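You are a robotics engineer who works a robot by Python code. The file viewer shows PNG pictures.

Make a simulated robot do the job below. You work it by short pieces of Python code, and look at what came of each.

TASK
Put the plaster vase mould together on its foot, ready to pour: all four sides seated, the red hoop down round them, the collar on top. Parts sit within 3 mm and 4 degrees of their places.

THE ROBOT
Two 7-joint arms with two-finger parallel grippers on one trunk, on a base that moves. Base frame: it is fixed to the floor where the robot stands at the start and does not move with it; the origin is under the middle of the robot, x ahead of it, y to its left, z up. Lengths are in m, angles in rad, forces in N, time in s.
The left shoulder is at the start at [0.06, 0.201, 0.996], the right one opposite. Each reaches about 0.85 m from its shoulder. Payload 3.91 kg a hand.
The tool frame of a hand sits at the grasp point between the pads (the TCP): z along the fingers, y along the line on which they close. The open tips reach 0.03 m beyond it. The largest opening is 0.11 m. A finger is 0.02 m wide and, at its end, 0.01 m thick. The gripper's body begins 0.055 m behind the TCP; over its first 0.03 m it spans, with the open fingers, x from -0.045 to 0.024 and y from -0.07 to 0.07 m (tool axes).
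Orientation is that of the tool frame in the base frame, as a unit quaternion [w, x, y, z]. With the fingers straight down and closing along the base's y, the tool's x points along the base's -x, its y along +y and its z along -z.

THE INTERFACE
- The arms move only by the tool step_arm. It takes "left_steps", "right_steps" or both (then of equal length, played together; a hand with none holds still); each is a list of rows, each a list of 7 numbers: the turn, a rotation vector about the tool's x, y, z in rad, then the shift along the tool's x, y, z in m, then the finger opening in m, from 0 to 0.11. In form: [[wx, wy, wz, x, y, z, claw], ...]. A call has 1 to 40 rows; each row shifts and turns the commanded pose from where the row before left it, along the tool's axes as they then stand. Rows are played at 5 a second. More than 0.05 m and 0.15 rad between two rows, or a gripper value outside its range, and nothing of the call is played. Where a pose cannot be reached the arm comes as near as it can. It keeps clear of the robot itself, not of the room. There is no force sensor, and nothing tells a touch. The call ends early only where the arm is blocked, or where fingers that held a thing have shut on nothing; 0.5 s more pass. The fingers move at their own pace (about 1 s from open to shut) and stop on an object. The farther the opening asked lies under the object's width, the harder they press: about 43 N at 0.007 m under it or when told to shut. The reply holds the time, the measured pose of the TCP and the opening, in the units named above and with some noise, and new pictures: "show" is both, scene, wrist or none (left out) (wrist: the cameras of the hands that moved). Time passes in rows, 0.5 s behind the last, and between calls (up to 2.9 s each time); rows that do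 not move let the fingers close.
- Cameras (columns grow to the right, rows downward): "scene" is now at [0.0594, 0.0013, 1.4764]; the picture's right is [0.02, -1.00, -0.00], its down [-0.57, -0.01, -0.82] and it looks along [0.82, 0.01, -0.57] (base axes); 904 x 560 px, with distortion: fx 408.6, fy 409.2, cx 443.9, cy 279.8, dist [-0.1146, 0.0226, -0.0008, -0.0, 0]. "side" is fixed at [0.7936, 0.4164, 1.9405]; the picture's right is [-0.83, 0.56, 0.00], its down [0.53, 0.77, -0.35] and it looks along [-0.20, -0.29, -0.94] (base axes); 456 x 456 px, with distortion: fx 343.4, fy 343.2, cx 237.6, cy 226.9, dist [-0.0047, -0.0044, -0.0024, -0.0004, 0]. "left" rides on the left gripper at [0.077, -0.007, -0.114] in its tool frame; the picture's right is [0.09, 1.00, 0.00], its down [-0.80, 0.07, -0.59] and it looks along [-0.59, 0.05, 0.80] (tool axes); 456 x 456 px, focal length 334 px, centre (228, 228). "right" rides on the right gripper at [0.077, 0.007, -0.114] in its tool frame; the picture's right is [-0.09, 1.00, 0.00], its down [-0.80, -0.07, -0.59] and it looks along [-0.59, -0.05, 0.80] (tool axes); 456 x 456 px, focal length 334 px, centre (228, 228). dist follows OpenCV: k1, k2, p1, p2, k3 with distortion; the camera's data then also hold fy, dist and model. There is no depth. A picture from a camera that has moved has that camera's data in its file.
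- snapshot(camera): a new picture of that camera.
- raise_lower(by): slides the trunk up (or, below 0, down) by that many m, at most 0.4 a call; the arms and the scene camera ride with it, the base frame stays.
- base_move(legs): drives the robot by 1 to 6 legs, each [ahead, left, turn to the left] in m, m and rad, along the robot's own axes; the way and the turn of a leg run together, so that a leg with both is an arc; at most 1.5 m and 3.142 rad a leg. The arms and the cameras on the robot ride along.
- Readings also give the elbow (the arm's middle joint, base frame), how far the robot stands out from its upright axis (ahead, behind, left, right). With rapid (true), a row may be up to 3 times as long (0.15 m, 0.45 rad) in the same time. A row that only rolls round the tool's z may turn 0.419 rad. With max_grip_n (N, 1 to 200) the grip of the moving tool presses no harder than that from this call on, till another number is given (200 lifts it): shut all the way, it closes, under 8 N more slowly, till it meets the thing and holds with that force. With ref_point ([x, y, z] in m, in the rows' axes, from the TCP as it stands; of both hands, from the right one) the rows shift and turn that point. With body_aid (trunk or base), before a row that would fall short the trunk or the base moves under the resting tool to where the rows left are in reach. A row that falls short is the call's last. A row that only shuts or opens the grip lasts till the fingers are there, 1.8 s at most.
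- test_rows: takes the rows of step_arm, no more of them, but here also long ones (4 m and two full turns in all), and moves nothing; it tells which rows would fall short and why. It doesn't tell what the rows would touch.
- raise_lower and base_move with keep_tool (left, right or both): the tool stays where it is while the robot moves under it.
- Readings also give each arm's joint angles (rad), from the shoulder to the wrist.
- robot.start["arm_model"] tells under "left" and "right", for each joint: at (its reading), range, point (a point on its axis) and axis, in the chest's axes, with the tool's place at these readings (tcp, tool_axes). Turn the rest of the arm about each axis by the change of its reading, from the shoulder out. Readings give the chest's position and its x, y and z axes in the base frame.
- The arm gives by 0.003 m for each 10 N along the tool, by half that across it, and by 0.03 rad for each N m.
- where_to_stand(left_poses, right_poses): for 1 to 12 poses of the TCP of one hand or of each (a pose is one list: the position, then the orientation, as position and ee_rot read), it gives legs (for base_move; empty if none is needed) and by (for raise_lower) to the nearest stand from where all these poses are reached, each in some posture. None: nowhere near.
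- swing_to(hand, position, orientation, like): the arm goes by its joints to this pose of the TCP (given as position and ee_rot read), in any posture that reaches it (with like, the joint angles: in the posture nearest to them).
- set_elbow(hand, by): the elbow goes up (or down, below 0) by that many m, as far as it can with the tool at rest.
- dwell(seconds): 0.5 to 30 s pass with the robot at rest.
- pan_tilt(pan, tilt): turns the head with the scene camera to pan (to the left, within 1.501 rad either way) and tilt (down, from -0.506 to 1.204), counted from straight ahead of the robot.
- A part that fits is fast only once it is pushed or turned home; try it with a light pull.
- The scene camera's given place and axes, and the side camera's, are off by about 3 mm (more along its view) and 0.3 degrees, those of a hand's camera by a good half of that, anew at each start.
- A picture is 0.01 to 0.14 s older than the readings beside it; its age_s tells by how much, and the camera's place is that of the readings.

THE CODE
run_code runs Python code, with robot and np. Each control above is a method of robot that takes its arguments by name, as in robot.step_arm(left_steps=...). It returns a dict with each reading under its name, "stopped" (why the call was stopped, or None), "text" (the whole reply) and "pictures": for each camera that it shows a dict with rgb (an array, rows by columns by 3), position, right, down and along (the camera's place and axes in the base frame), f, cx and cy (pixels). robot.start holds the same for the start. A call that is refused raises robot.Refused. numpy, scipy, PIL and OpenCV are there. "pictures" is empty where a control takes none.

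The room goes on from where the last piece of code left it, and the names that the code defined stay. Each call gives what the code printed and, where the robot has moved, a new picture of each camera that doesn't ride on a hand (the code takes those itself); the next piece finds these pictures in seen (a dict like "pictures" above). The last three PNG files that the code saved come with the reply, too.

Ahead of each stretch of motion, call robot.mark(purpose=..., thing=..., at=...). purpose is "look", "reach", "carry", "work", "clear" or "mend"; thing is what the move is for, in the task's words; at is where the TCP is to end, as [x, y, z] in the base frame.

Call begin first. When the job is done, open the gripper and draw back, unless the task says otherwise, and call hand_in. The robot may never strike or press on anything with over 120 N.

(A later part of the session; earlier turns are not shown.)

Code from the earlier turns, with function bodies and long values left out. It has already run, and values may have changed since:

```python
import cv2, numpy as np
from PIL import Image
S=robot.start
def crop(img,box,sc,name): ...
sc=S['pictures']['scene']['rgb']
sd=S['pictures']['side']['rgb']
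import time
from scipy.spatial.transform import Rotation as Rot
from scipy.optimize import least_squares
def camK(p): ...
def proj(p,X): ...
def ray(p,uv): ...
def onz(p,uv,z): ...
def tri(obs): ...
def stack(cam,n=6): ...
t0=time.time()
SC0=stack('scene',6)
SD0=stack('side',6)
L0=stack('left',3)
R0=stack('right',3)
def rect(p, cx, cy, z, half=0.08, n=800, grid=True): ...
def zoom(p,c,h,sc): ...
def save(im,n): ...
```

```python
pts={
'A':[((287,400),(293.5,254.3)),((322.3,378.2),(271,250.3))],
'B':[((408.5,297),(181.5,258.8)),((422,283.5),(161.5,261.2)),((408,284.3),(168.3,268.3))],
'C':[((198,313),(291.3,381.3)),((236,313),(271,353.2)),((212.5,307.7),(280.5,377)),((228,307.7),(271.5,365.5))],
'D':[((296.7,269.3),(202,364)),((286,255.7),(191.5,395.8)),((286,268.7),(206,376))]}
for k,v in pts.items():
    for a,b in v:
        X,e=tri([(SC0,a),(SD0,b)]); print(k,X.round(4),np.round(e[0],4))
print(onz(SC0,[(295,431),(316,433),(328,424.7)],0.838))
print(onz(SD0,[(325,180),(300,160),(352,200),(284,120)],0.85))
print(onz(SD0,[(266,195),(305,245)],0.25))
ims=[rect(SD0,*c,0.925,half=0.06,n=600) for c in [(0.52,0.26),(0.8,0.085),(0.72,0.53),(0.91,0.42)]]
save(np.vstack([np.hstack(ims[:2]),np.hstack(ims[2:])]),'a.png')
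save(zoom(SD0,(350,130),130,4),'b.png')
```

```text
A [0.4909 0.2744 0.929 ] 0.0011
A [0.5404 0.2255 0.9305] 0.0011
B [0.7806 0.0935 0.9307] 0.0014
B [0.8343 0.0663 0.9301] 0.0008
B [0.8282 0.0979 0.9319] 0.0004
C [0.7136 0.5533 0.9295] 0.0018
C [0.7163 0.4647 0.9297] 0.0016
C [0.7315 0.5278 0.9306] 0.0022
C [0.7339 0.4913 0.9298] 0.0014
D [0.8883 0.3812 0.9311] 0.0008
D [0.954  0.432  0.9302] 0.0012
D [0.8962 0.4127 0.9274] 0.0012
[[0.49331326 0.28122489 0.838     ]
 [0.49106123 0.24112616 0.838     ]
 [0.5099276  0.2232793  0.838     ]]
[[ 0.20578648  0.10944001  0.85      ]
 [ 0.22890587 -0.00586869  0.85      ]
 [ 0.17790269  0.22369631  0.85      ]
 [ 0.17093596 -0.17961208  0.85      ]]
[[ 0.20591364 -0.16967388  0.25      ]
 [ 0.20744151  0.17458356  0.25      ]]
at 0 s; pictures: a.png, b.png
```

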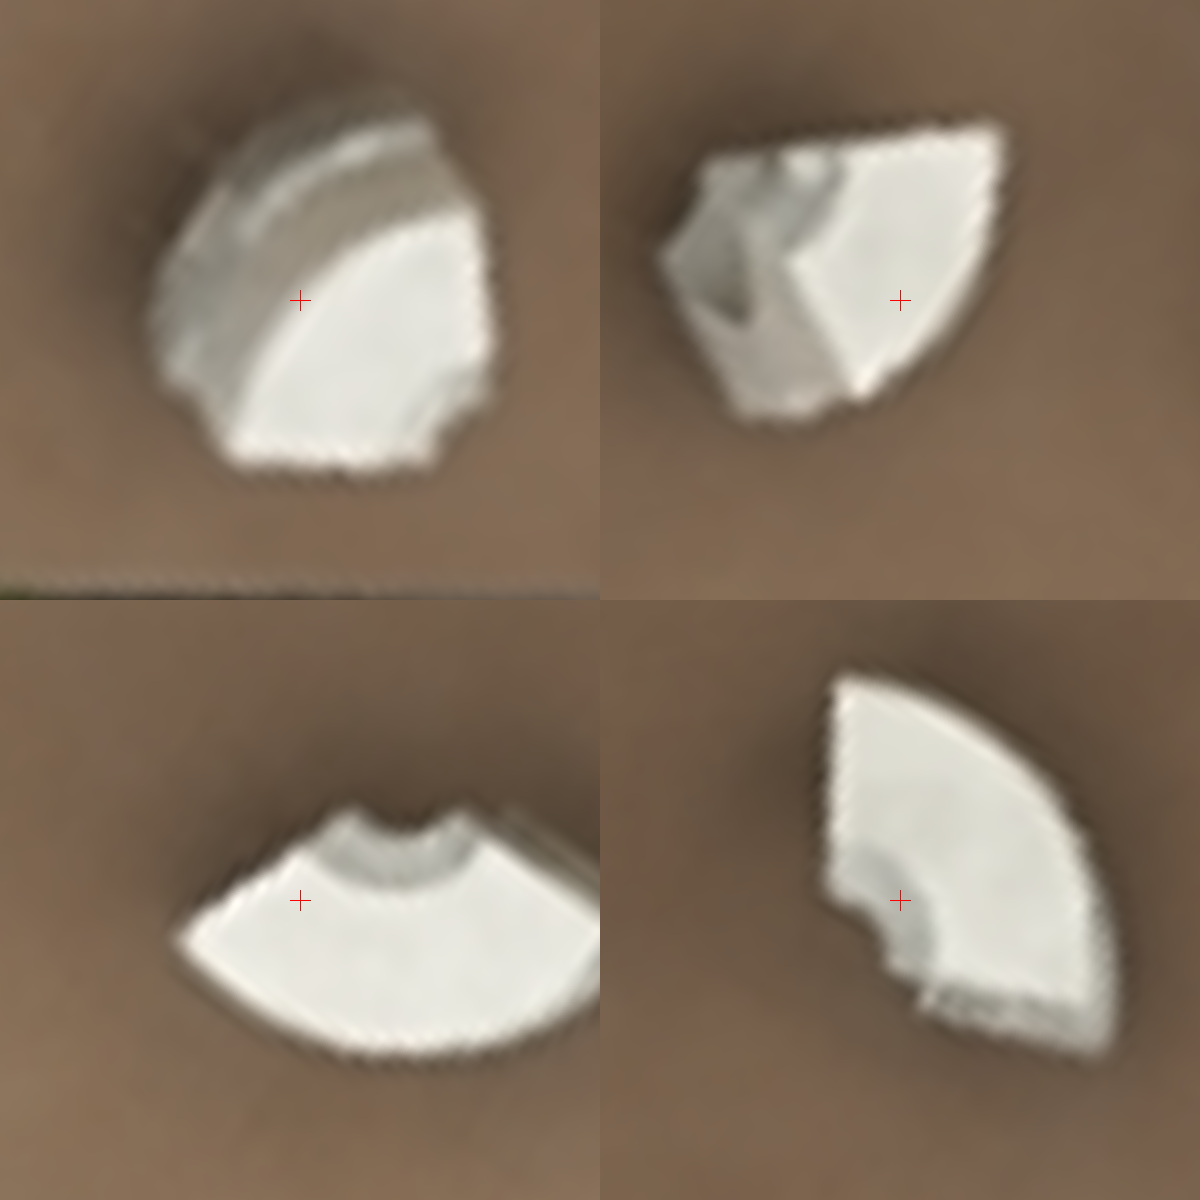

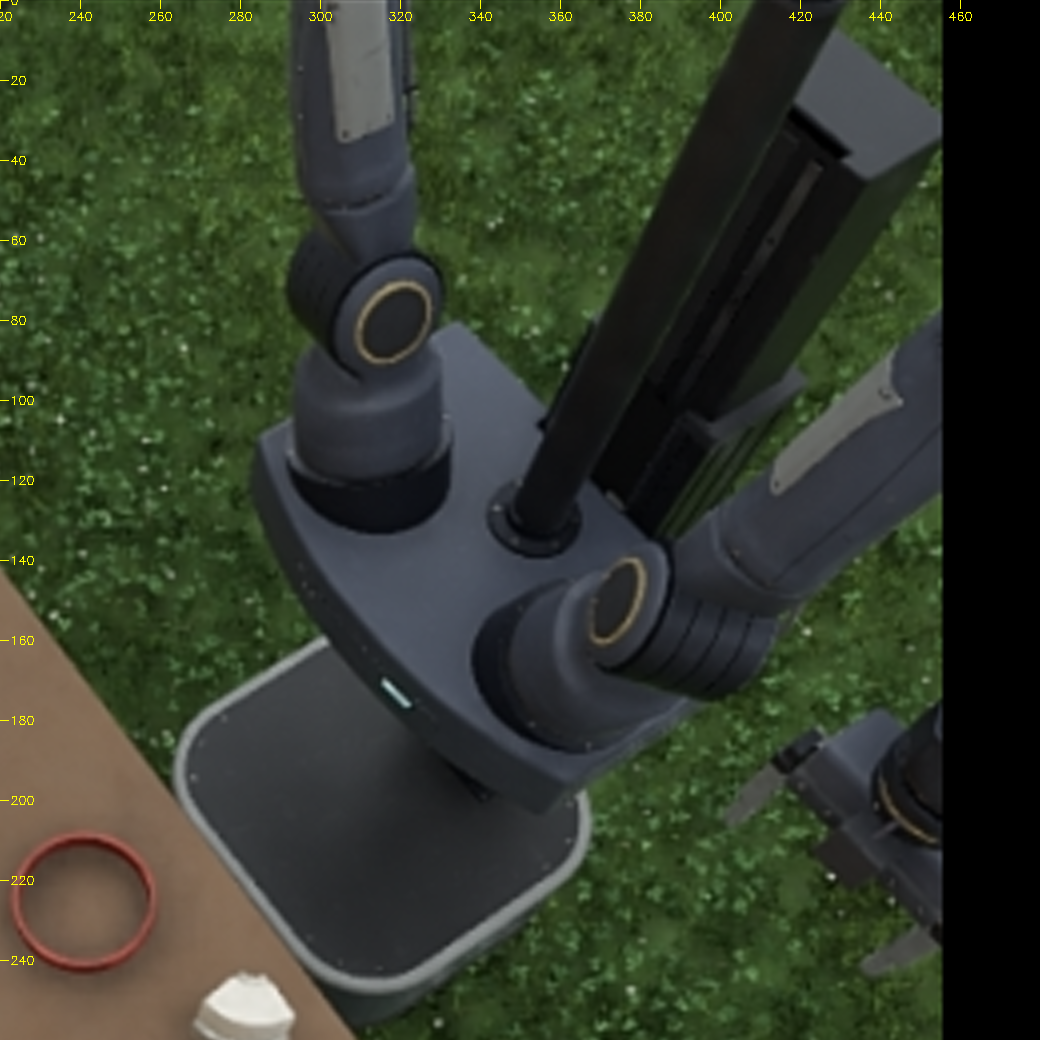

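```python
from scipy.ndimage import map_coordinates, gaussian_filter
D2R=np.pi/180
P=dict(zt=0.838,H=0.092,Rt=0.054,Rm=0.055,Rl=0.060,hl=0.045,rc=0.022,dc=0.009,rn=0.012,rb=0.019,
 Ax=0.487,Ay=0.221,Aa=46*D2R,Aw=80*D2R,Az=0., Bx=0.828,By=0.120,Ba=243*D2R,Bw=68*D2R,Bz=0.,
 Cx=0.745,Cy=0.510,Ca=182*D2R,Cw=111*D2R,Cz=0., Dx=0.900,Dy=0.434,Da=-52.5*D2R,Dw=101*D2R,Dz=0.,
 Fx=0.803,Fy=-0.111,FR=0.073,Fh=0.028,Ff=0.02,Fi=0.063,Fb=0.018,Fbh=0.005,
 Hx=0.545,Hy=0.078,Hz=0.,HR=0.061,Hr=0.056,Hh=0.016,
 Kx=0.590,Ky=-0.183,Kz=0.,KR=0.06,Kh=0.02,K0=0.01,Kr=0.028,Ki=0.021,Kt=0.047)
for c in ['scene','side','left','right']:
    for i in range(6): P[f'{c}{i}']=0.
def corr(p,name,P):
    K,d,R,c=camK(p); e=np.array([P[f'{name}{i}'] for i in range(6)])
    R2=Rot.from_rotvec(e[3:]).as_matrix()@R
    q=dict(p); q['position']=c+R.T@e[:3]; q['right'],q['down'],q['along']=R2
    if 'vid' in p:
        e=np.array([P.get(f"{p['vid']}_{i}",0.) for i in range(6)])
        q['position']=q['position']+e[:3]; q['right'],q['down'],q['along']=Rot.from_rotvec(e[3:]).as_matrix()@R2
    return q
def cyl(cx,cy,r,a,z):
    r,a,z=np.broadcast_arrays(r,a,z); return np.stack([cx+r*np.cos(a),cy+r*np.sin(a),z+0*a],-1)
def lin(a,b,n,m=0.12): return a+(b-a)*np.linspace(m,1-m,n)
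def sil(cx,cy,r,c):
    d=np.hypot(c[0]-cx,c[1]-cy); a=np.arctan2(c[1]-cy,c[0]-cx); h=np.arccos(min(1,r/d)); return a-h,a+h
def curves(k,P,c):
    x,y=P[k+'x'],P[k+'y']; z0=P['zt']+P.get(k+'z',0); C={}
    full=np.linspace(0,2*np.pi,61)[:-1]
    if k in 'ABCD':
        a0,a1=P[k+'a']-P[k+'w']/2,P[k+'a']+P[k+'w']/2; H=z0+P['H']; hl=z0+P['hl']
        C['top']=cyl(x,y,P['Rt'],lin(a0,a1,20,.06),H); C['cb']=cyl(x,y,P['rc'],lin(a0,a1,8),H)
        C['neck']=cyl(x,y,P['rn'],lin(a0,a1,4,.2),H-P['dc'])
        C['bot']=cyl(x,y,P['Rl'],lin(a0,a1,20,.06),z0); C['ledge']=cyl(x,y,P['Rl'],lin(a0,a1,20,.06),hl)
        for i,a in enumerate((a0,a1)):
            C[f'tr{i}']=cyl(x,y,lin(P['rc'],P['Rt'],10),a,H); C[f'br{i}']=cyl(x,y,lin(P['rb'],P['Rl'],10),a,z0)
            C[f'vu{i}']=cyl(x,y,lin(P['Rm'],P['Rt'],10),a,lin(hl,H,10)); C[f'vl{i}']=cyl(x,y,P['Rl'],a,lin(z0,hl,10))
            C[f'cr{i}']=cyl(x,y,lin(P['rn'],P['rc'],3,.25),a,H-P['dc'])
    elif k=='F':
        C['top']=cyl(x,y,P['FR'],full,z0+P['Fh']); C['bot']=cyl(x,y,P['FR'],full,z0)
        for i,a in enumerate(sil(x,y,P['FR'],c)): C[f's{i}']=cyl(x,y,P['FR'],a,lin(z0,z0+P['Fh'],4))
    elif k=='H':
        for n,r in (('o',P['HR']),('i',P['Hr'])):
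            C['top'+n]=cyl(x,y,r,full,z0+P['Hh']); C['bot'+n]=cyl(x,y,r,full,z0)
    elif k=='K':
        C['top']=cyl(x,y,P['KR'],full,z0+P['Kh']); C['bot']=cyl(x,y,P['KR'],full,z0+P['K0'])
        C['no']=cyl(x,y,P['Kr'],full[::2],z0+P['Kt']); C['ni']=cyl(x,y,P['Ki'],full[::2],z0+P['Kt'])
    return C
def inside(k,P,X,e=0.0003):
    dx=X[...,0]-P[k+'x'];dy=X[...,1]-P[k+'y'];z=X[...,2]-P['zt']-P.get(k+'z',0);r=np.hypot(dx,dy)
    if k in 'ABCD':
        a=np.abs((np.arctan2(dy,dx)-P[k+'a']+np.pi)%(2*np.pi)-np.pi); H=P['H']
        ro=np.where(z<P['hl']-e,P['Rl'],np.interp(z,[P['hl'],H],[P['Rm'],P['Rt']]))
        ri=np.where(z>H-P['dc']-e,P['rc'],np.interp(z,[0,.005,.015,.027,.04,.053,.065,.075,.09],[P['rb'],P['rb'],.03,.037,.039,.036,.026,P['rn'],P['rn']]))
        return ((P[k+'w']/2-a)*r>e)&(z>e)&(z<H-e)&(r<ro-e)&(r>ri+e)
    if k=='F': return (r<P['FR']-e)&(z>e)&((z<P['Ff']-e)|((z<P['Fh']-e)&(r>P['Fi']+e)))
    if k=='H': return (r<P['HR']-e)&(r>P['Hr']+e)&(z>e)&(z<P['Hh']-e)
    if k=='K': return (r>P['Ki']+e)&(z>P['K0']+e)&(((r<P['KR']-e)&(z<P['Kh']-e))|((r<P['Kr']-e)&(z<P['Kt']-e)))
def visible(X,c,P,objs):
    v=c-X; v/=np.linalg.norm(v,axis=1,keepdims=True)
    Y=X[:,None]+v[:,None]*np.arange(0.0007,0.16,0.0007)[None,:,None]
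    o=np.zeros(len(X),bool)
    for k in objs: o|=inside(k,P,Y,0.0001).any(1)
    return ~o
def chan(p,k):
    f=p.get('f32',p['rgb']).astype(np.float32)
    return (f[...,0]-1.25*f[...,1])*1.5 if k=='H' else f[...,1]*.5+f[...,2]*.5
def match(views,P,rng,minsep=2.2,thr=6):
    M=[]
    for vi,(p,name,objs) in enumerate(views):
        q=corr(p,name,P); c=q['position']; rg=rng*(2 if name in('left','right') else 1)
        allc=[]
        for k in objs:
            for n,X in curves(k,P,c).items():
                uv=proj(q,X); vis=visible(X,c,P,p.get('occ',objs)); allc.append((k,n,uv,vis))
        dense=[]
        for k,n,uv,vis in allc:
            t=np.linspace(0,len(uv)-1,len(uv)*8); d=np.c_[np.interp(t,range(len(uv)),uv[:,0]),np.interp(t,range(len(uv)),uv[:,1])]
            dense.append(d[vis[np.round(t).astype(int)]])
        ch={k:chan(p,k) for k in objs}
        for ci,(k,n,uv,vis) in enumerate(allc):
            if n in p.get('skip',()) or (k+n) in p.get('skip',()): continue
            I=ch[k]; t=np.gradient(uv,axis=0); sp=np.linalg.norm(t,axis=1); t/=sp[:,None]+1e-9; nn=np.c_[-t[:,1],t[:,0]]
            oth=np.vstack([d for j,d in enumerate(dense) if j!=ci])
            s=np.arange(-rg-.5,rg+.51,0.125)
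            for i in np.where(vis)[0]:
                if not(3<uv[i,0]<I.shape[1]-4 and 3<uv[i,1]<I.shape[0]-4): continue
                if 'mask' in p and p['mask'][int(uv[i,1]),int(uv[i,0])]: continue
                if len(oth) and np.min(np.linalg.norm(oth-uv[i],axis=1))<(minsep if k!='H' else 0.8): continue
                pr=np.mean([map_coordinates(I,(uv[i]+s[:,None]*nn[i]+t[i]*o).T[::-1],order=1) for o in(-1,0,1)],0)
                g=np.abs(gaussian_filter(pr,4,order=1,mode='nearest'))*8; j=np.argmax(g)
                if j<5 or j>len(s)-6 or g[j]<thr: continue
                M.append((vi,k,n,i,uv[i]+s[j]*nn[i],nn[i],min(1,g[j]/20)*min(1,sp[i]/2)**.5))
    return M
def fit(views,P,free,rngs=(2.5,1.5,1.2),prior={},verbose=True,**kw):
    P=dict(P)
    for k in free: P.setdefault(k,0.)
    P0=dict(P)
    for rng in rngs:
        M=match(views,P,rng,**kw); G={}
        for m in M: G.setdefault(m[:3],[]).append(m[3:])
        G={k:[np.array(x) for x in zip(*v)] for k,v in G.items()}
        def res(x):
            Q=dict(P);Q.update(zip(free,x)); qs=[corr(p,n,Q) for p,n,o in views]; cache={}; r=[]
            for (vi,k,n),(i,uv,nn,w) in G.items():
                if (vi,k) not in cache: cache[vi,k]=curves(k,Q,qs[vi]['position'])
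                r.append(((proj(qs[vi],cache[vi,k][n][i])-uv)*nn).sum(1)*w/0.3)
            r.append([(Q[k]-prior[k][0])/prior[k][1] if k in prior else (Q[k]-P0[k])/(0.1 if k[-1] in 'aw' else 0.01) for k in free])
            return np.concatenate(r)
        nprior=len(free)
        def rob(x):
            r=res(x); a=r[:-nprior]; r[:-nprior]=np.sign(a)*np.sqrt(np.log1p(a*a)); return r
        s=least_squares(rob,[P[k] for k in free],x_scale=0.001,diff_step=None,max_nfev=20); P.update(zip(free,s.x))
    sd=np.sqrt(np.diag(np.linalg.inv(s.jac.T@s.jac)))
    if verbose:
        print('n',len(M),'med px',np.median(np.abs(res(s.x)[:-nprior]))*.3)
        print('  '.join(f"{k}={P[k]/D2R:.2f}({e/D2R:.2f})d" if (k[-1] in 'aw345' ) else f"{k}={P[k]*1e3:.1f}({e*1e3:.1f})" for k,e in zip(free,sd)))
    return P,M
def overlay(p,name,objs,P,c=None,h=40,sc=10,M=None,vi=None):
    q=corr(p,name,P)
    if c is None:
        uv=proj(q,np.vstack(list(curves(objs[0],P,q['position']).values()))); c=np.round((uv.min(0)+uv.max(0))/2)
    im=zoom(p,c,h,sc)
    for k in objs:
        for n,X in curves(k,P,q['position']).items():
            uv=(proj(q,X)-np.array(c)+h)*sc; vis=visible(X,q['position'],P,p.get('occ',objs))
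            for u in uv[vis]: cv2.circle(im,tuple(int(round(a)) for a in u),2,(0,80,255) if k!='H' else (0,255,0),-1)
    return im
def camprior(n,t,r): return {f'{n}{i}':(0,(t*(1.5 if i==2 else 1)) if i<3 else r*D2R) for i in range(6)}
views=[(SC0,'scene','ABCDFHK'),(SD0,'side','ABCDFHK')]
pri={**camprior('scene',.002,.2),**camprior('side',.002,.2)}
shape=['zt','H','Rt','Rm','Rl','hl','rc','dc','rn']
free=shape+[k+s for k in 'ABCD' for s in 'xyaw']+['Fx','Fy','FR','Fh','Hx','Hy','HR','Hr','Hh','Kx','Ky','KR','Kh','K0','Kr','Ki','Kt']+list(pri)
t0=time.time(); P1,M=fit(views,P,free,prior=pri); print(time.time()-t0)
for nm,(p,n,o),h in zip('ab',views,(40,27)):
    ims=[overlay(p,n,k,P1,h=h,sc=480/(2*h)) for k in o]; ims.append(ims[0]*0)
    save(np.vstack([np.hstack(ims[:4]),np.hstack(ims[4:])]),nm+'.png')
```

```text
n 944 med px 0.06579327088608462
zt=840.9(3.1)  H=88.8(0.4)  Rt=53.9(0.4)  Rm=56.0(0.5)  Rl=60.1(0.4)  hl=39.4(0.5)  rc=23.0(0.4)  dc=6.7(0.6)  rn=12.4(0.5)  Ax=487.5(1.8)  Ay=221.9(1.6)  Aa=46.10(0.37)d  Aw=82.02(0.64)d  Bx=829.6(2.3)  By=122.0(1.9)  Ba=242.37(0.67)d  Bw=67.80(1.06)d  Cx=746.6(2.2)  Cy=511.3(2.1)  Ca=180.98(0.38)d  Cw=110.41(1.03)d  Dx=900.4(2.5)  Dy=436.1(2.1)  Da=-52.57(0.44)d  Dw=99.70(1.04)d  Fx=804.8(2.3)  Fy=-108.5(2.1)  FR=72.3(0.3)  Fh=25.3(0.3)  Hx=552.1(1.9)  Hy=84.6(1.6)  HR=59.1(0.3)  Hr=56.0(0.3)  Hh=16.0(10.0)  Kx=593.0(2.1)  Ky=-182.7(2.1)  KR=60.5(0.2)  Kh=15.7(0.5)  K0=4.8(0.6)  Kr=28.1(0.2)  Ki=21.8(0.2)  Kt=42.2(0.5)  scene0=-0.3(1.7)  scene1=0.3(1.9)  scene2=-1.9(2.1)  scene3=-0.03(0.06)d  scene4=0.08(0.10)d  scene5=0.02(0.07)d  side0=-0.7(1.7)  side1=-0.4(1.7)  side2=1.2(2.5)  side3=0.13(0.08)d  side4=-0.00(0.09)d  side5=-0.01(0.12)d
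16.06970477104187
at 0 s; pictures: a.png, b.png
```

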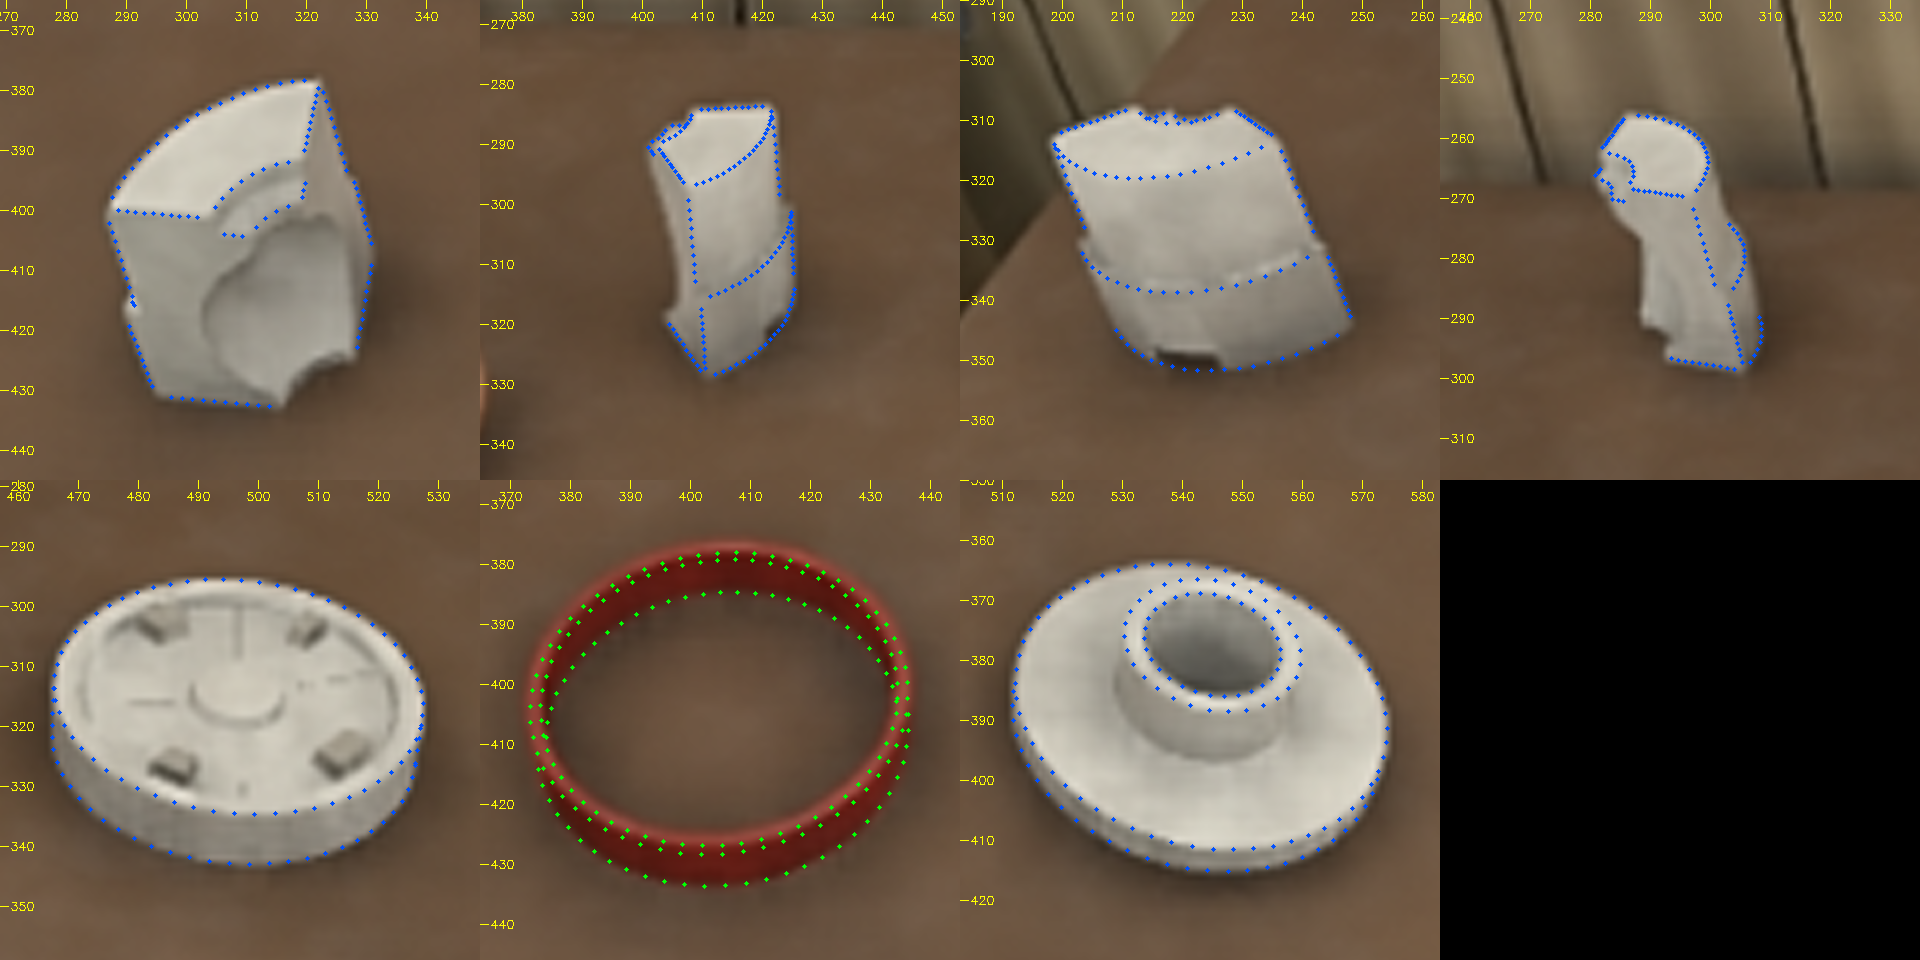

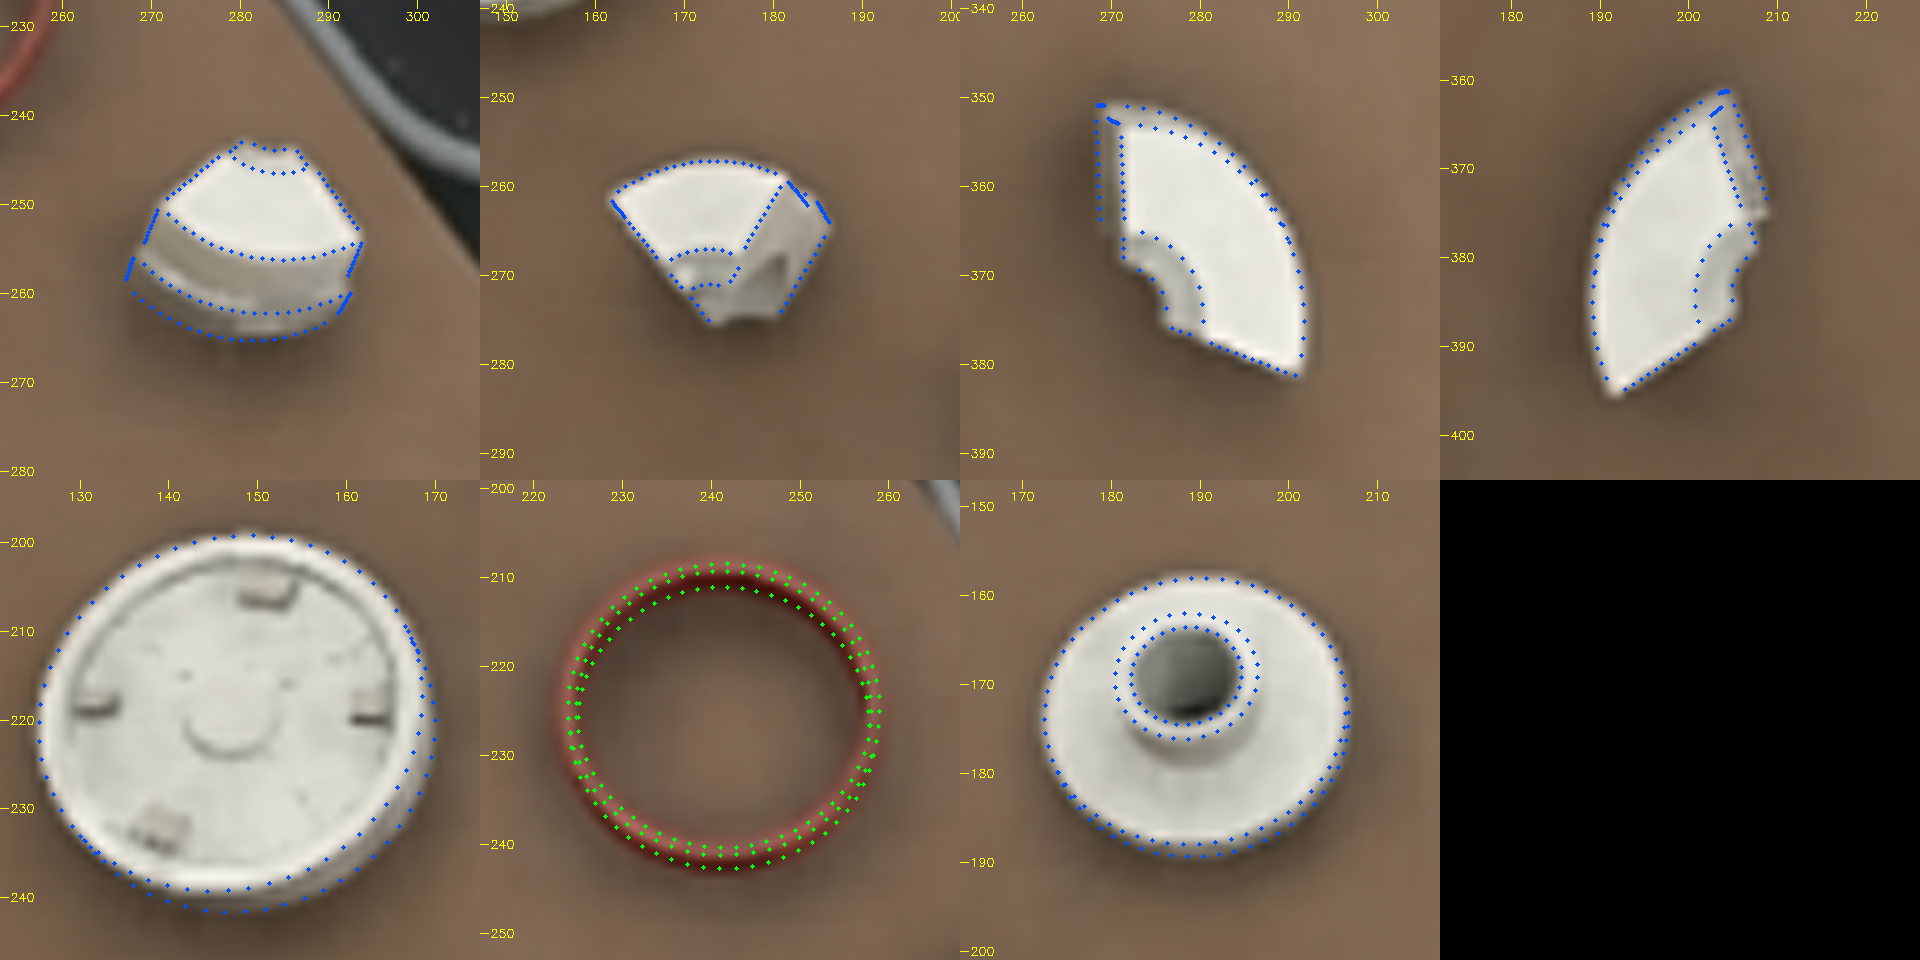

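```python
AM=S['arm_model']
def fk(h,q,full=False):
    m=AM[h]; R=np.eye(3); t=np.zeros(3); pts=[]
    for i in range(7):
        a=np.array(m['axis'][i]); a/=np.linalg.norm(a); p=np.array(m['point'][i]); pts.append(R@p+t)
        Ri=Rot.from_rotvec(a*(q[i]-m['at'][i])).as_matrix(); t=t+R@(p-Ri@p); R=R@Ri
    o=(R@np.array(m['tcp'])+t, R@np.array(m['tool_axes']).T)
    return (*o,np.array(pts)) if full else o
Rdn=np.diag([-1.,1,-1])
def Ry(psi): return Rot.from_euler('z',psi).as_matrix()@Rdn
def q2R(q): return Rot.from_quat([q[1],q[2],q[3],q[0]]).as_matrix()
def R2q(R): x,y,z,w=Rot.from_matrix(R).as_quat(); return [w,x,y,z]
def yaw(R): return np.arctan2(-R[0,1],R[1,1])
def pose(p,psi): return [float(a) for a in list(p)+R2q(Ry(psi))]
TG=dict(A=136.5*D2R,B=-38.5*D2R,C=232.5*D2R,D=45.5*D2R)
PS=dict(A=-44,B=-27.6,C=-89,D=-142.6); PE=dict(A=46.5,B=51.5,C=-37.5,D=-44.5)
poses={}
for k in 'ABCD':
    poses[k]=[pose(cyl(P1[k+'x'],P1[k+'y'],0.037,P1[k+'a'],0.955),PS[k]*D2R),pose(cyl(P1['Fx'],P1['Fy'],0.037,TG[k],0.975),PE[k]*D2R)]
    print(k,np.round(poses[k],3)[:,:3],robot.where_to_stand(left_poses=poses[k])['text'])
print(robot.where_to_stand(left_poses=sum(poses.values(),[]))['text'])
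save(np.vstack([np.hstack([zoom(L0,(85,195),55,7),zoom(L0,(380,215),55,7)]),np.hstack([zoom(R0,(75,215),55,7),zoom(R0,(375,195),55,7)])]),'a.png')
```

```text
A [[ 0.513  0.249  0.955]
 [ 0.778 -0.083  0.975]] legs: [[0.225, -0.15, 0.0]]
by: 0.1
B [[ 0.812  0.089  0.955]
 [ 0.834 -0.132  0.975]] legs: [[0.375, -0.15, 0.0]]
by: -0.1
C [[ 0.71   0.511  0.955]
 [ 0.782 -0.138  0.975]] legs: [[0.375, 0.0, 0.0], [0.0, 0.0, -0.262]]
by: -0.1
D [[ 0.923  0.407  0.955]
 [ 0.831 -0.082  0.975]] legs: [[0.375, 0.075, 0.0], [0.0, 0.0, -0.524]]
by: -0.1
legs: [[0.375, -0.075, 0.0], [0.0, 0.0, -0.262]]
by: -0.1
at 0 s; pictures: scene, side, a.png
```

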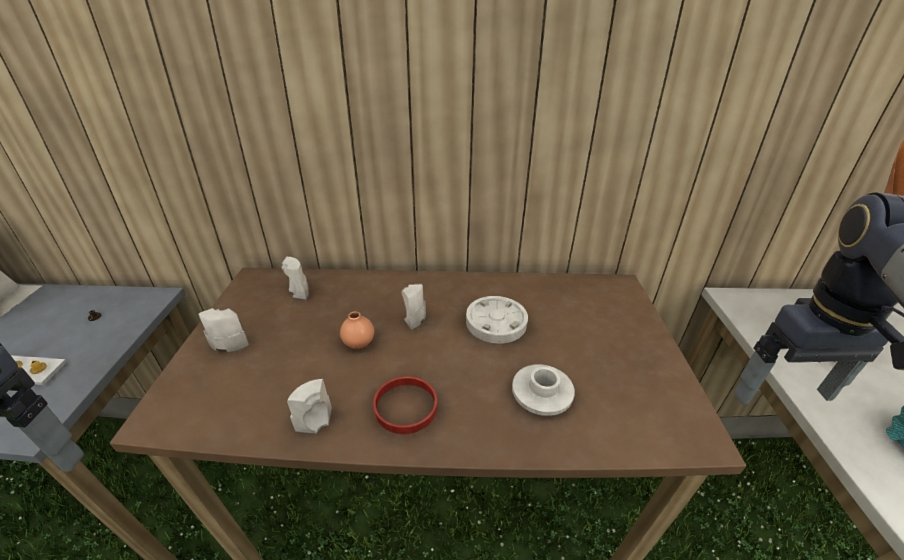

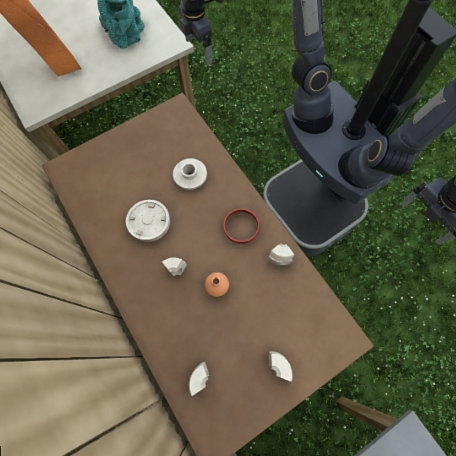

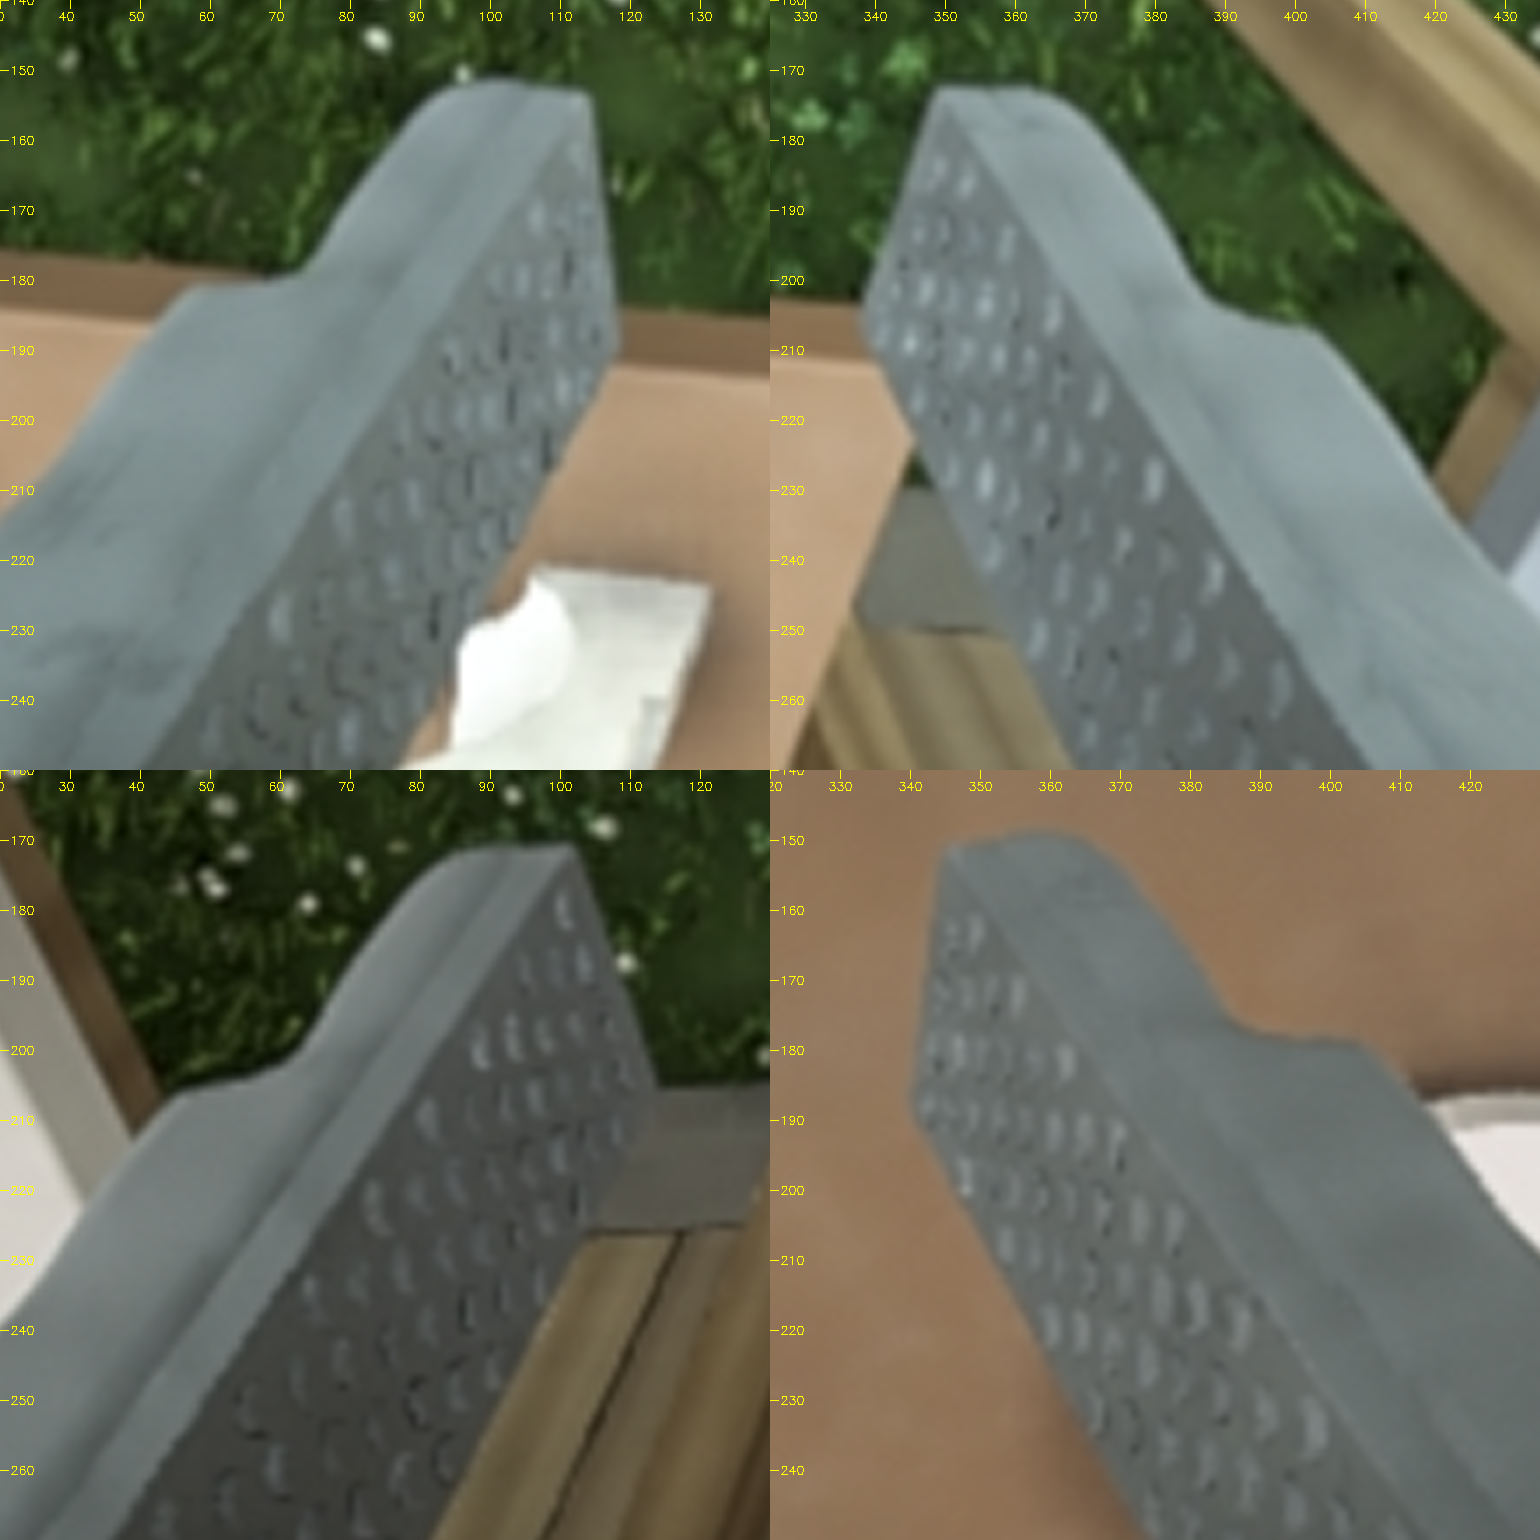

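```python
for h,p,uv,sg in [('left',L0,[(114.3,153),(118.7,188.5),(348.7,172.3),(337.5,206),(73,179),(388,202.5)],[-1,-1,1,1,-1.18,1.18]),('right',R0,[(102,170.5),(114,205.5),(344.7,150.8),(340,187)],[-1,-1,1,1])]:
    Rt=q2R(S[h+'_ee_rot']); t=np.array(S[h+'_position']); c,v=ray(p,uv); c=Rt.T@(c-t); v=v@Rt
    print(h,c.round(4)); print((c+v*((np.array(sg)*0.055-c[1])/v[:,1])[:,None]).round(4))
for j4 in [0.035,0.2,0.3,0.4,0.5,0.6,0.8,1.0]:
    q=np.array(AM['left']['at']); q[3]=j4; _,_,pt=fk('left',q,True); print(j4,np.linalg.norm(pt[5]-pt[1]).round(4))
qs=corr(SD0,'side',P1); qc=corr(SC0,'scene',P1)
print('table',onz(qc,[(745,464),(110,444)],P1['zt']),onz(qs,[(182,94),(373,345)],P1['zt']))
# chest: led lies on the symmetry plane y=0, corners symmetric
c,v=ray(qs,[(319,173.5),(353.5,129.5)]); print('led, pole',c+v*(-c[1]/v[:,1])[:,None])
for z in [0.70,0.74,0.78,0.82]: print(z,onz(qs,[(285,109.5),(363,196.5),(283,122),(356,203.5)],z)[:,:2].round(3).tolist())
```

```text
left [ 0.0776 -0.0073 -0.1149]
[[ 0.0081 -0.055   0.0322]
 [-0.0111 -0.055   0.0322]
 [ 0.011   0.055   0.0257]
 [-0.0077  0.055   0.0256]
 [ 0.0071 -0.0649  0.0067]
 [ 0.0101  0.0649  0.0021]]
right [ 0.0768  0.0062 -0.1145]
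[[ 0.0145 -0.055   0.0202]
 [-0.0039 -0.055   0.0202]
 [ 0.0093  0.055   0.0308]
 [-0.0099  0.055   0.031 ]]
0.035 0.65
0.2 0.6469
0.3 0.6428
0.4 0.6372
0.5 0.6299
0.6 0.6211
0.8 0.5988
1.0 0.5706
table [[ 0.42261423 -0.5176837   0.84086341]
 [ 0.4365157   0.62440842  0.84086341]] [[ 0.42879175 -0.51009398  0.84086341]
 [ 0.44107136  0.62795532  0.84086341]]
led, pole [[ 0.07305534  0.          0.59520882]
 [-0.02871134  0.          0.83409936]]
0.7 [[0.052, -0.3], [0.05, 0.212], [0.099, -0.253], [0.093, 0.22]]
0.74 [[0.076, -0.277], [0.074, 0.219], [0.121, -0.231], [0.116, 0.226]]
0.78 [[0.099, -0.254], [0.098, 0.225], [0.143, -0.209], [0.138, 0.232]]
0.82 [[0.123, -0.231], [0.122, 0.232], [0.166, -0.188], [0.161, 0.238]]
at 0 s; pictures: none, as the robot has not moved
```

```python
def rows_from(p0,R0,seq):
    rows=[]; p,R=np.array(p0,float),R0
    for p1,R1,g in seq:
        rows.append([*Rot.from_matrix(R.T@R1).as_rotvec(),*(R.T@(np.array(p1)-p)),g]); p,R=np.array(p1),R1
    return [[float(a) for a in r] for r in rows]
def virt(X,psi,b,dz):
    Rz=Rot.from_euler('z',-b[2]).as_matrix(); return Rz@(np.array(X)-[b[0],b[1],dz]),Ry(psi-b[2])
for b in [(0.228,0.043,-15*D2R),(0.222,0.05,-20*D2R)]:
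  for k in 'ABCD':
    a,e=np.array(poses[k][0][:3]),np.array(poses[k][1][:3]); up=np.array([0,0,0.11])
    W=[(np.array([0.65,0.3,1.15]),-40*D2R)]
    if k!='A': W+=[(a+up,PS[k]*D2R),(a,PS[k]*D2R),(a+up,PS[k]*D2R)]
    W+=[(e+up,PE[k]*D2R),(e,PE[k]*D2R)]
    seq=[(*virt(X,ps,b,0.14),0.06) for X,ps in W]
    print(b,k,robot.test_rows(left_steps=rows_from(S['left_position'],q2R(S['left_ee_rot']),seq))['text'])
```

```text
(0.228, 0.043, -0.2617993877991494) A every row is in reach
(0.228, 0.043, -0.2617993877991494) B every row is in reach
(0.228, 0.043, -0.2617993877991494) C every row is in reach
(0.228, 0.043, -0.2617993877991494) D every row is in reach
(0.222, 0.05, -0.3490658503988659) A every row is in reach
(0.222, 0.05, -0.3490658503988659) B every row is in reach
(0.222, 0.05, -0.3490658503988659) C every row is in reach
(0.222, 0.05, -0.3490658503988659) D every row is in reach
at 0 s; pictures: scene, side
```

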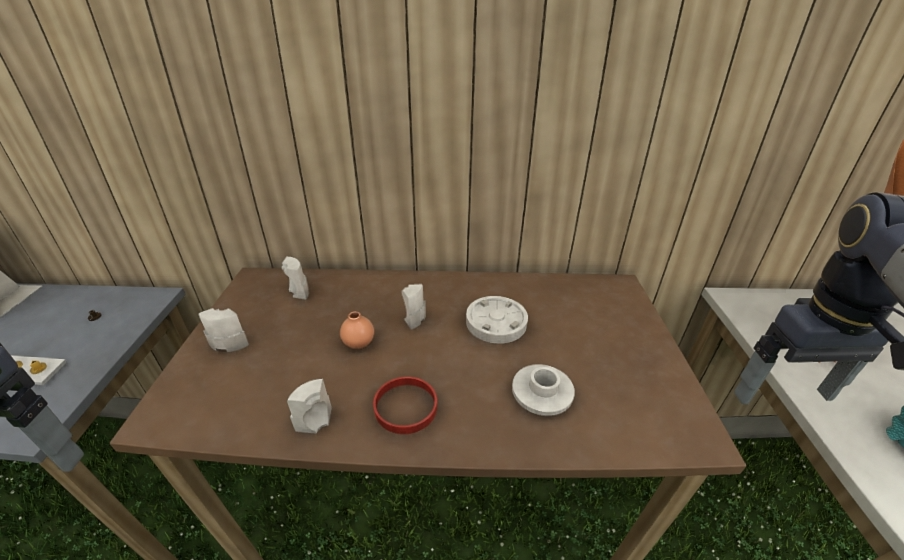

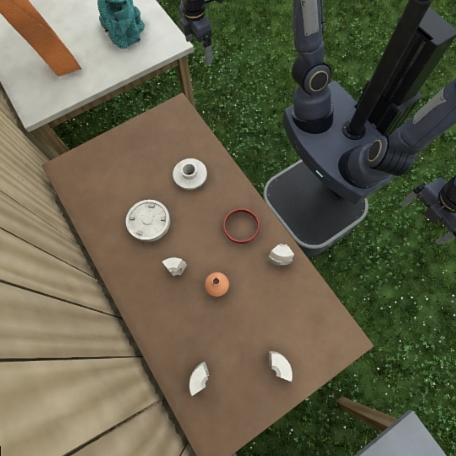

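```python
from scipy.spatial.transform import Slerp
ST=dict(S); CMD={h:(np.array(S[h+'_position']),q2R(S[h+'_ee_rot']),0.11) for h in('left','right')}
def upd(r,h=None):
    ST.update({k:v for k,v in r.items() if k!='pictures'})
    if r['stopped']: print('STOPPED',r['stopped'],r['text'])
    if h:
        p=np.array(r[h+'_position']);R=q2R(r[h+'_ee_rot'])
        print('t',r['t'],h,p,'yaw %.2f'%(yaw(R)/D2R),'open',r[h+'_opening'],'err mm',((p-CMD[h][0])*1e3).round(1),'rot err deg',(Rot.from_matrix(R@CMD[h][1].T).as_rotvec()/D2R).round(2),'q',r[h+'_joint angles'],'chest',r.get('chest position'))
    return r
def path(h,W,v=0.04,w=0.12,blend=0.04,acc=0.016):
    # W: list of (pos, yaw or R, opening); corners are rounded, speed eases in and out
    N=[CMD[h]]+[(np.array(p,float),Ry(a) if np.isscalar(a) else a,g) for p,a,g in W]
    L=[max(np.linalg.norm(b[0]-a[0]),Rot.from_matrix(a[1].T@b[1]).magnitude()*v/w,1e-5) for a,b in zip(N,N[1:])]
    s=np.r_[0,np.cumsum(L)]; sl=Slerp(s,Rot.from_matrix([n[1] for n in N])); Pn=np.array([n[0] for n in N])
    f=lambda u:np.array([np.interp(u,s,Pn[:,i]) for i in range(3)])
    def pos(u):
        for i in range(1,len(N)-1):
            b=min(blend,L[i-1]/2,L[i]/2)
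            if abs(u-s[i])<b:
                t=(u-s[i]+b)/(2*b); return (1-t)**2*f(s[i]-b)+2*t*(1-t)*Pn[i]+t*t*f(s[i]+b)
        return f(u)
    n=1
    while True:
        i=np.arange(n); d=np.minimum(v,np.minimum(acc*(i+.7),acc*(n-i-.5)))
        if d.sum()>=s[-1]: break
        n+=1
    U=np.minimum(np.cumsum(d)*s[-1]/d.sum(),s[-1])
    return [(pos(u),sl(u).as_matrix(),float(np.interp(u,s,[n_[2] for n_ in N]))) for u in U]
def play(h,seq,**kw):
    r=robot.step_arm(**{h+'_steps':rows_from(*CMD[h][:2],seq)},**kw); CMD[h]=seq[-1]; return upd(r,h)
def go(h,W,v=0.04,w=0.12,blend=0.04,acc=0.016,**kw): return play(h,path(h,W,v,w,blend,acc),**kw)
def mark(pu,th,at): robot.mark(purpose=pu,thing=th,at=[float(a) for a in at])
RG=0.0373
hov=cyl(P1['Ax'],P1['Ay'],RG,P1['Aa'],0.987)
mark('reach','first side of the mould',hov)
r=upd(robot.raise_lower(by=0.14,keep_tool='both'),'left'); print(r['text'])
for h in CMD: CMD[h]=(np.array(r[h+'_position']),q2R(r[h+'_ee_rot']),0.11)
psA=P1['Aa']-np.pi/2
r=go('left',[(hov+[0,0,0.04],psA,0.052),(hov,psA,0.052)]); print(r['text'])
LA1=stack('left',2); save(zoom(LA1,(228,160),160,3.5),'a.png')
```

```text
t 2.6 left [0.239  0.4201 1.1645] yaw -0.00 open 0.1099 err mm [-0.8 -0.2 -2.7] rot err deg [0.   0.11 0.  ] q [0.806, -0.284, 0.15, 1.936, -0.244, 1.278, -0.611] chest [0.0009, -0.0008, 1.1328]
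t: 2.6
left_position: [0.239, 0.4201, 1.1645]
left_ee_rot: [-0.002, 0.0, 1.0, 0.0]
left_opening: 0.1099
left_joint angles: [0.806, -0.284, 0.15, 1.936, -0.244, 1.278, -0.611]
left_elbow: [-0.0062, 0.2515, 1.4597]
right_position: [0.3742, -0.4239, 1.1118]
right_ee_rot: [0.0, 0.0, 1.0, -0.001]
right_opening: 0.1099
right_joint angles: [0.335, 0.136, -0.112, 1.71, -0.328, 1.161, -0.333]
right_elbow: [0.103, -0.3289, 1.4442]
trunk travel left (down, up): [-0.58, 0.01]
robot x, y, heading: [-0.0038, 0.0008, -0.0]
stands out: [0.423, 0.287, 0.49, 0.494]
chest position: [0.0009, -0.0008, 1.1328]
chest axes: [[1.0, 0.0, -0.0008], [0.0, 1.0, 0.0002], [0.0008, -0.0002, 1.0]]
head pan, tilt: [0.017, 0.604]
t 6.2 left [0.515  0.2497 0.9919] yaw -43.94 open 0.0522 err mm [1.6 1.  4.9] rot err deg [ 0.06 -0.15 -0.04] q [0.347, 0.703, 0.436, 1.573, -0.745, 1.051, -0.344] chest [0.0027, -0.0011, 1.1358]
t: 6.2
left_position: [0.515, 0.2497, 0.9919]
left_ee_rot: [0.001, 0.374, 0.927, 0.001]
left_opening: 0.0522
left_joint angles: [0.347, 0.703, 0.436, 1.573, -0.745, 1.051, -0.344]
left_elbow: [0.2685, 0.358, 1.3542]
right_position: [0.375, -0.4245, 1.1133]
right_ee_rot: [0.0, 0.0, 1.0, -0.001]
right_opening: 0.1099
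right_joint angles: [0.337, 0.136, -0.112, 1.716, -0.328, 1.155, -0.335]
right_elbow: [0.0988, -0.3321, 1.4462]
left joints allow a turn about the tool's z of: [2.793, -4.538]
trunk travel left (down, up): [-0.58, 0.01]
robot x, y, heading: [-0.0038, 0.0008, -0.0]
stands out: [0.571, 0.287, 0.436, 0.494]
chest position: [0.0027, -0.0011, 1.1358]
chest axes: [[1.0, 0.0, -0.0018], [0.0, 1.0, 0.0002], [0.0018, -0.0002, 1.0]]
head pan, tilt: [0.017, 0.604]
left pos sd [0. 0. 0.] px sd 2.2827632861393248
at 6 s; pictures: scene, side, a.png
```

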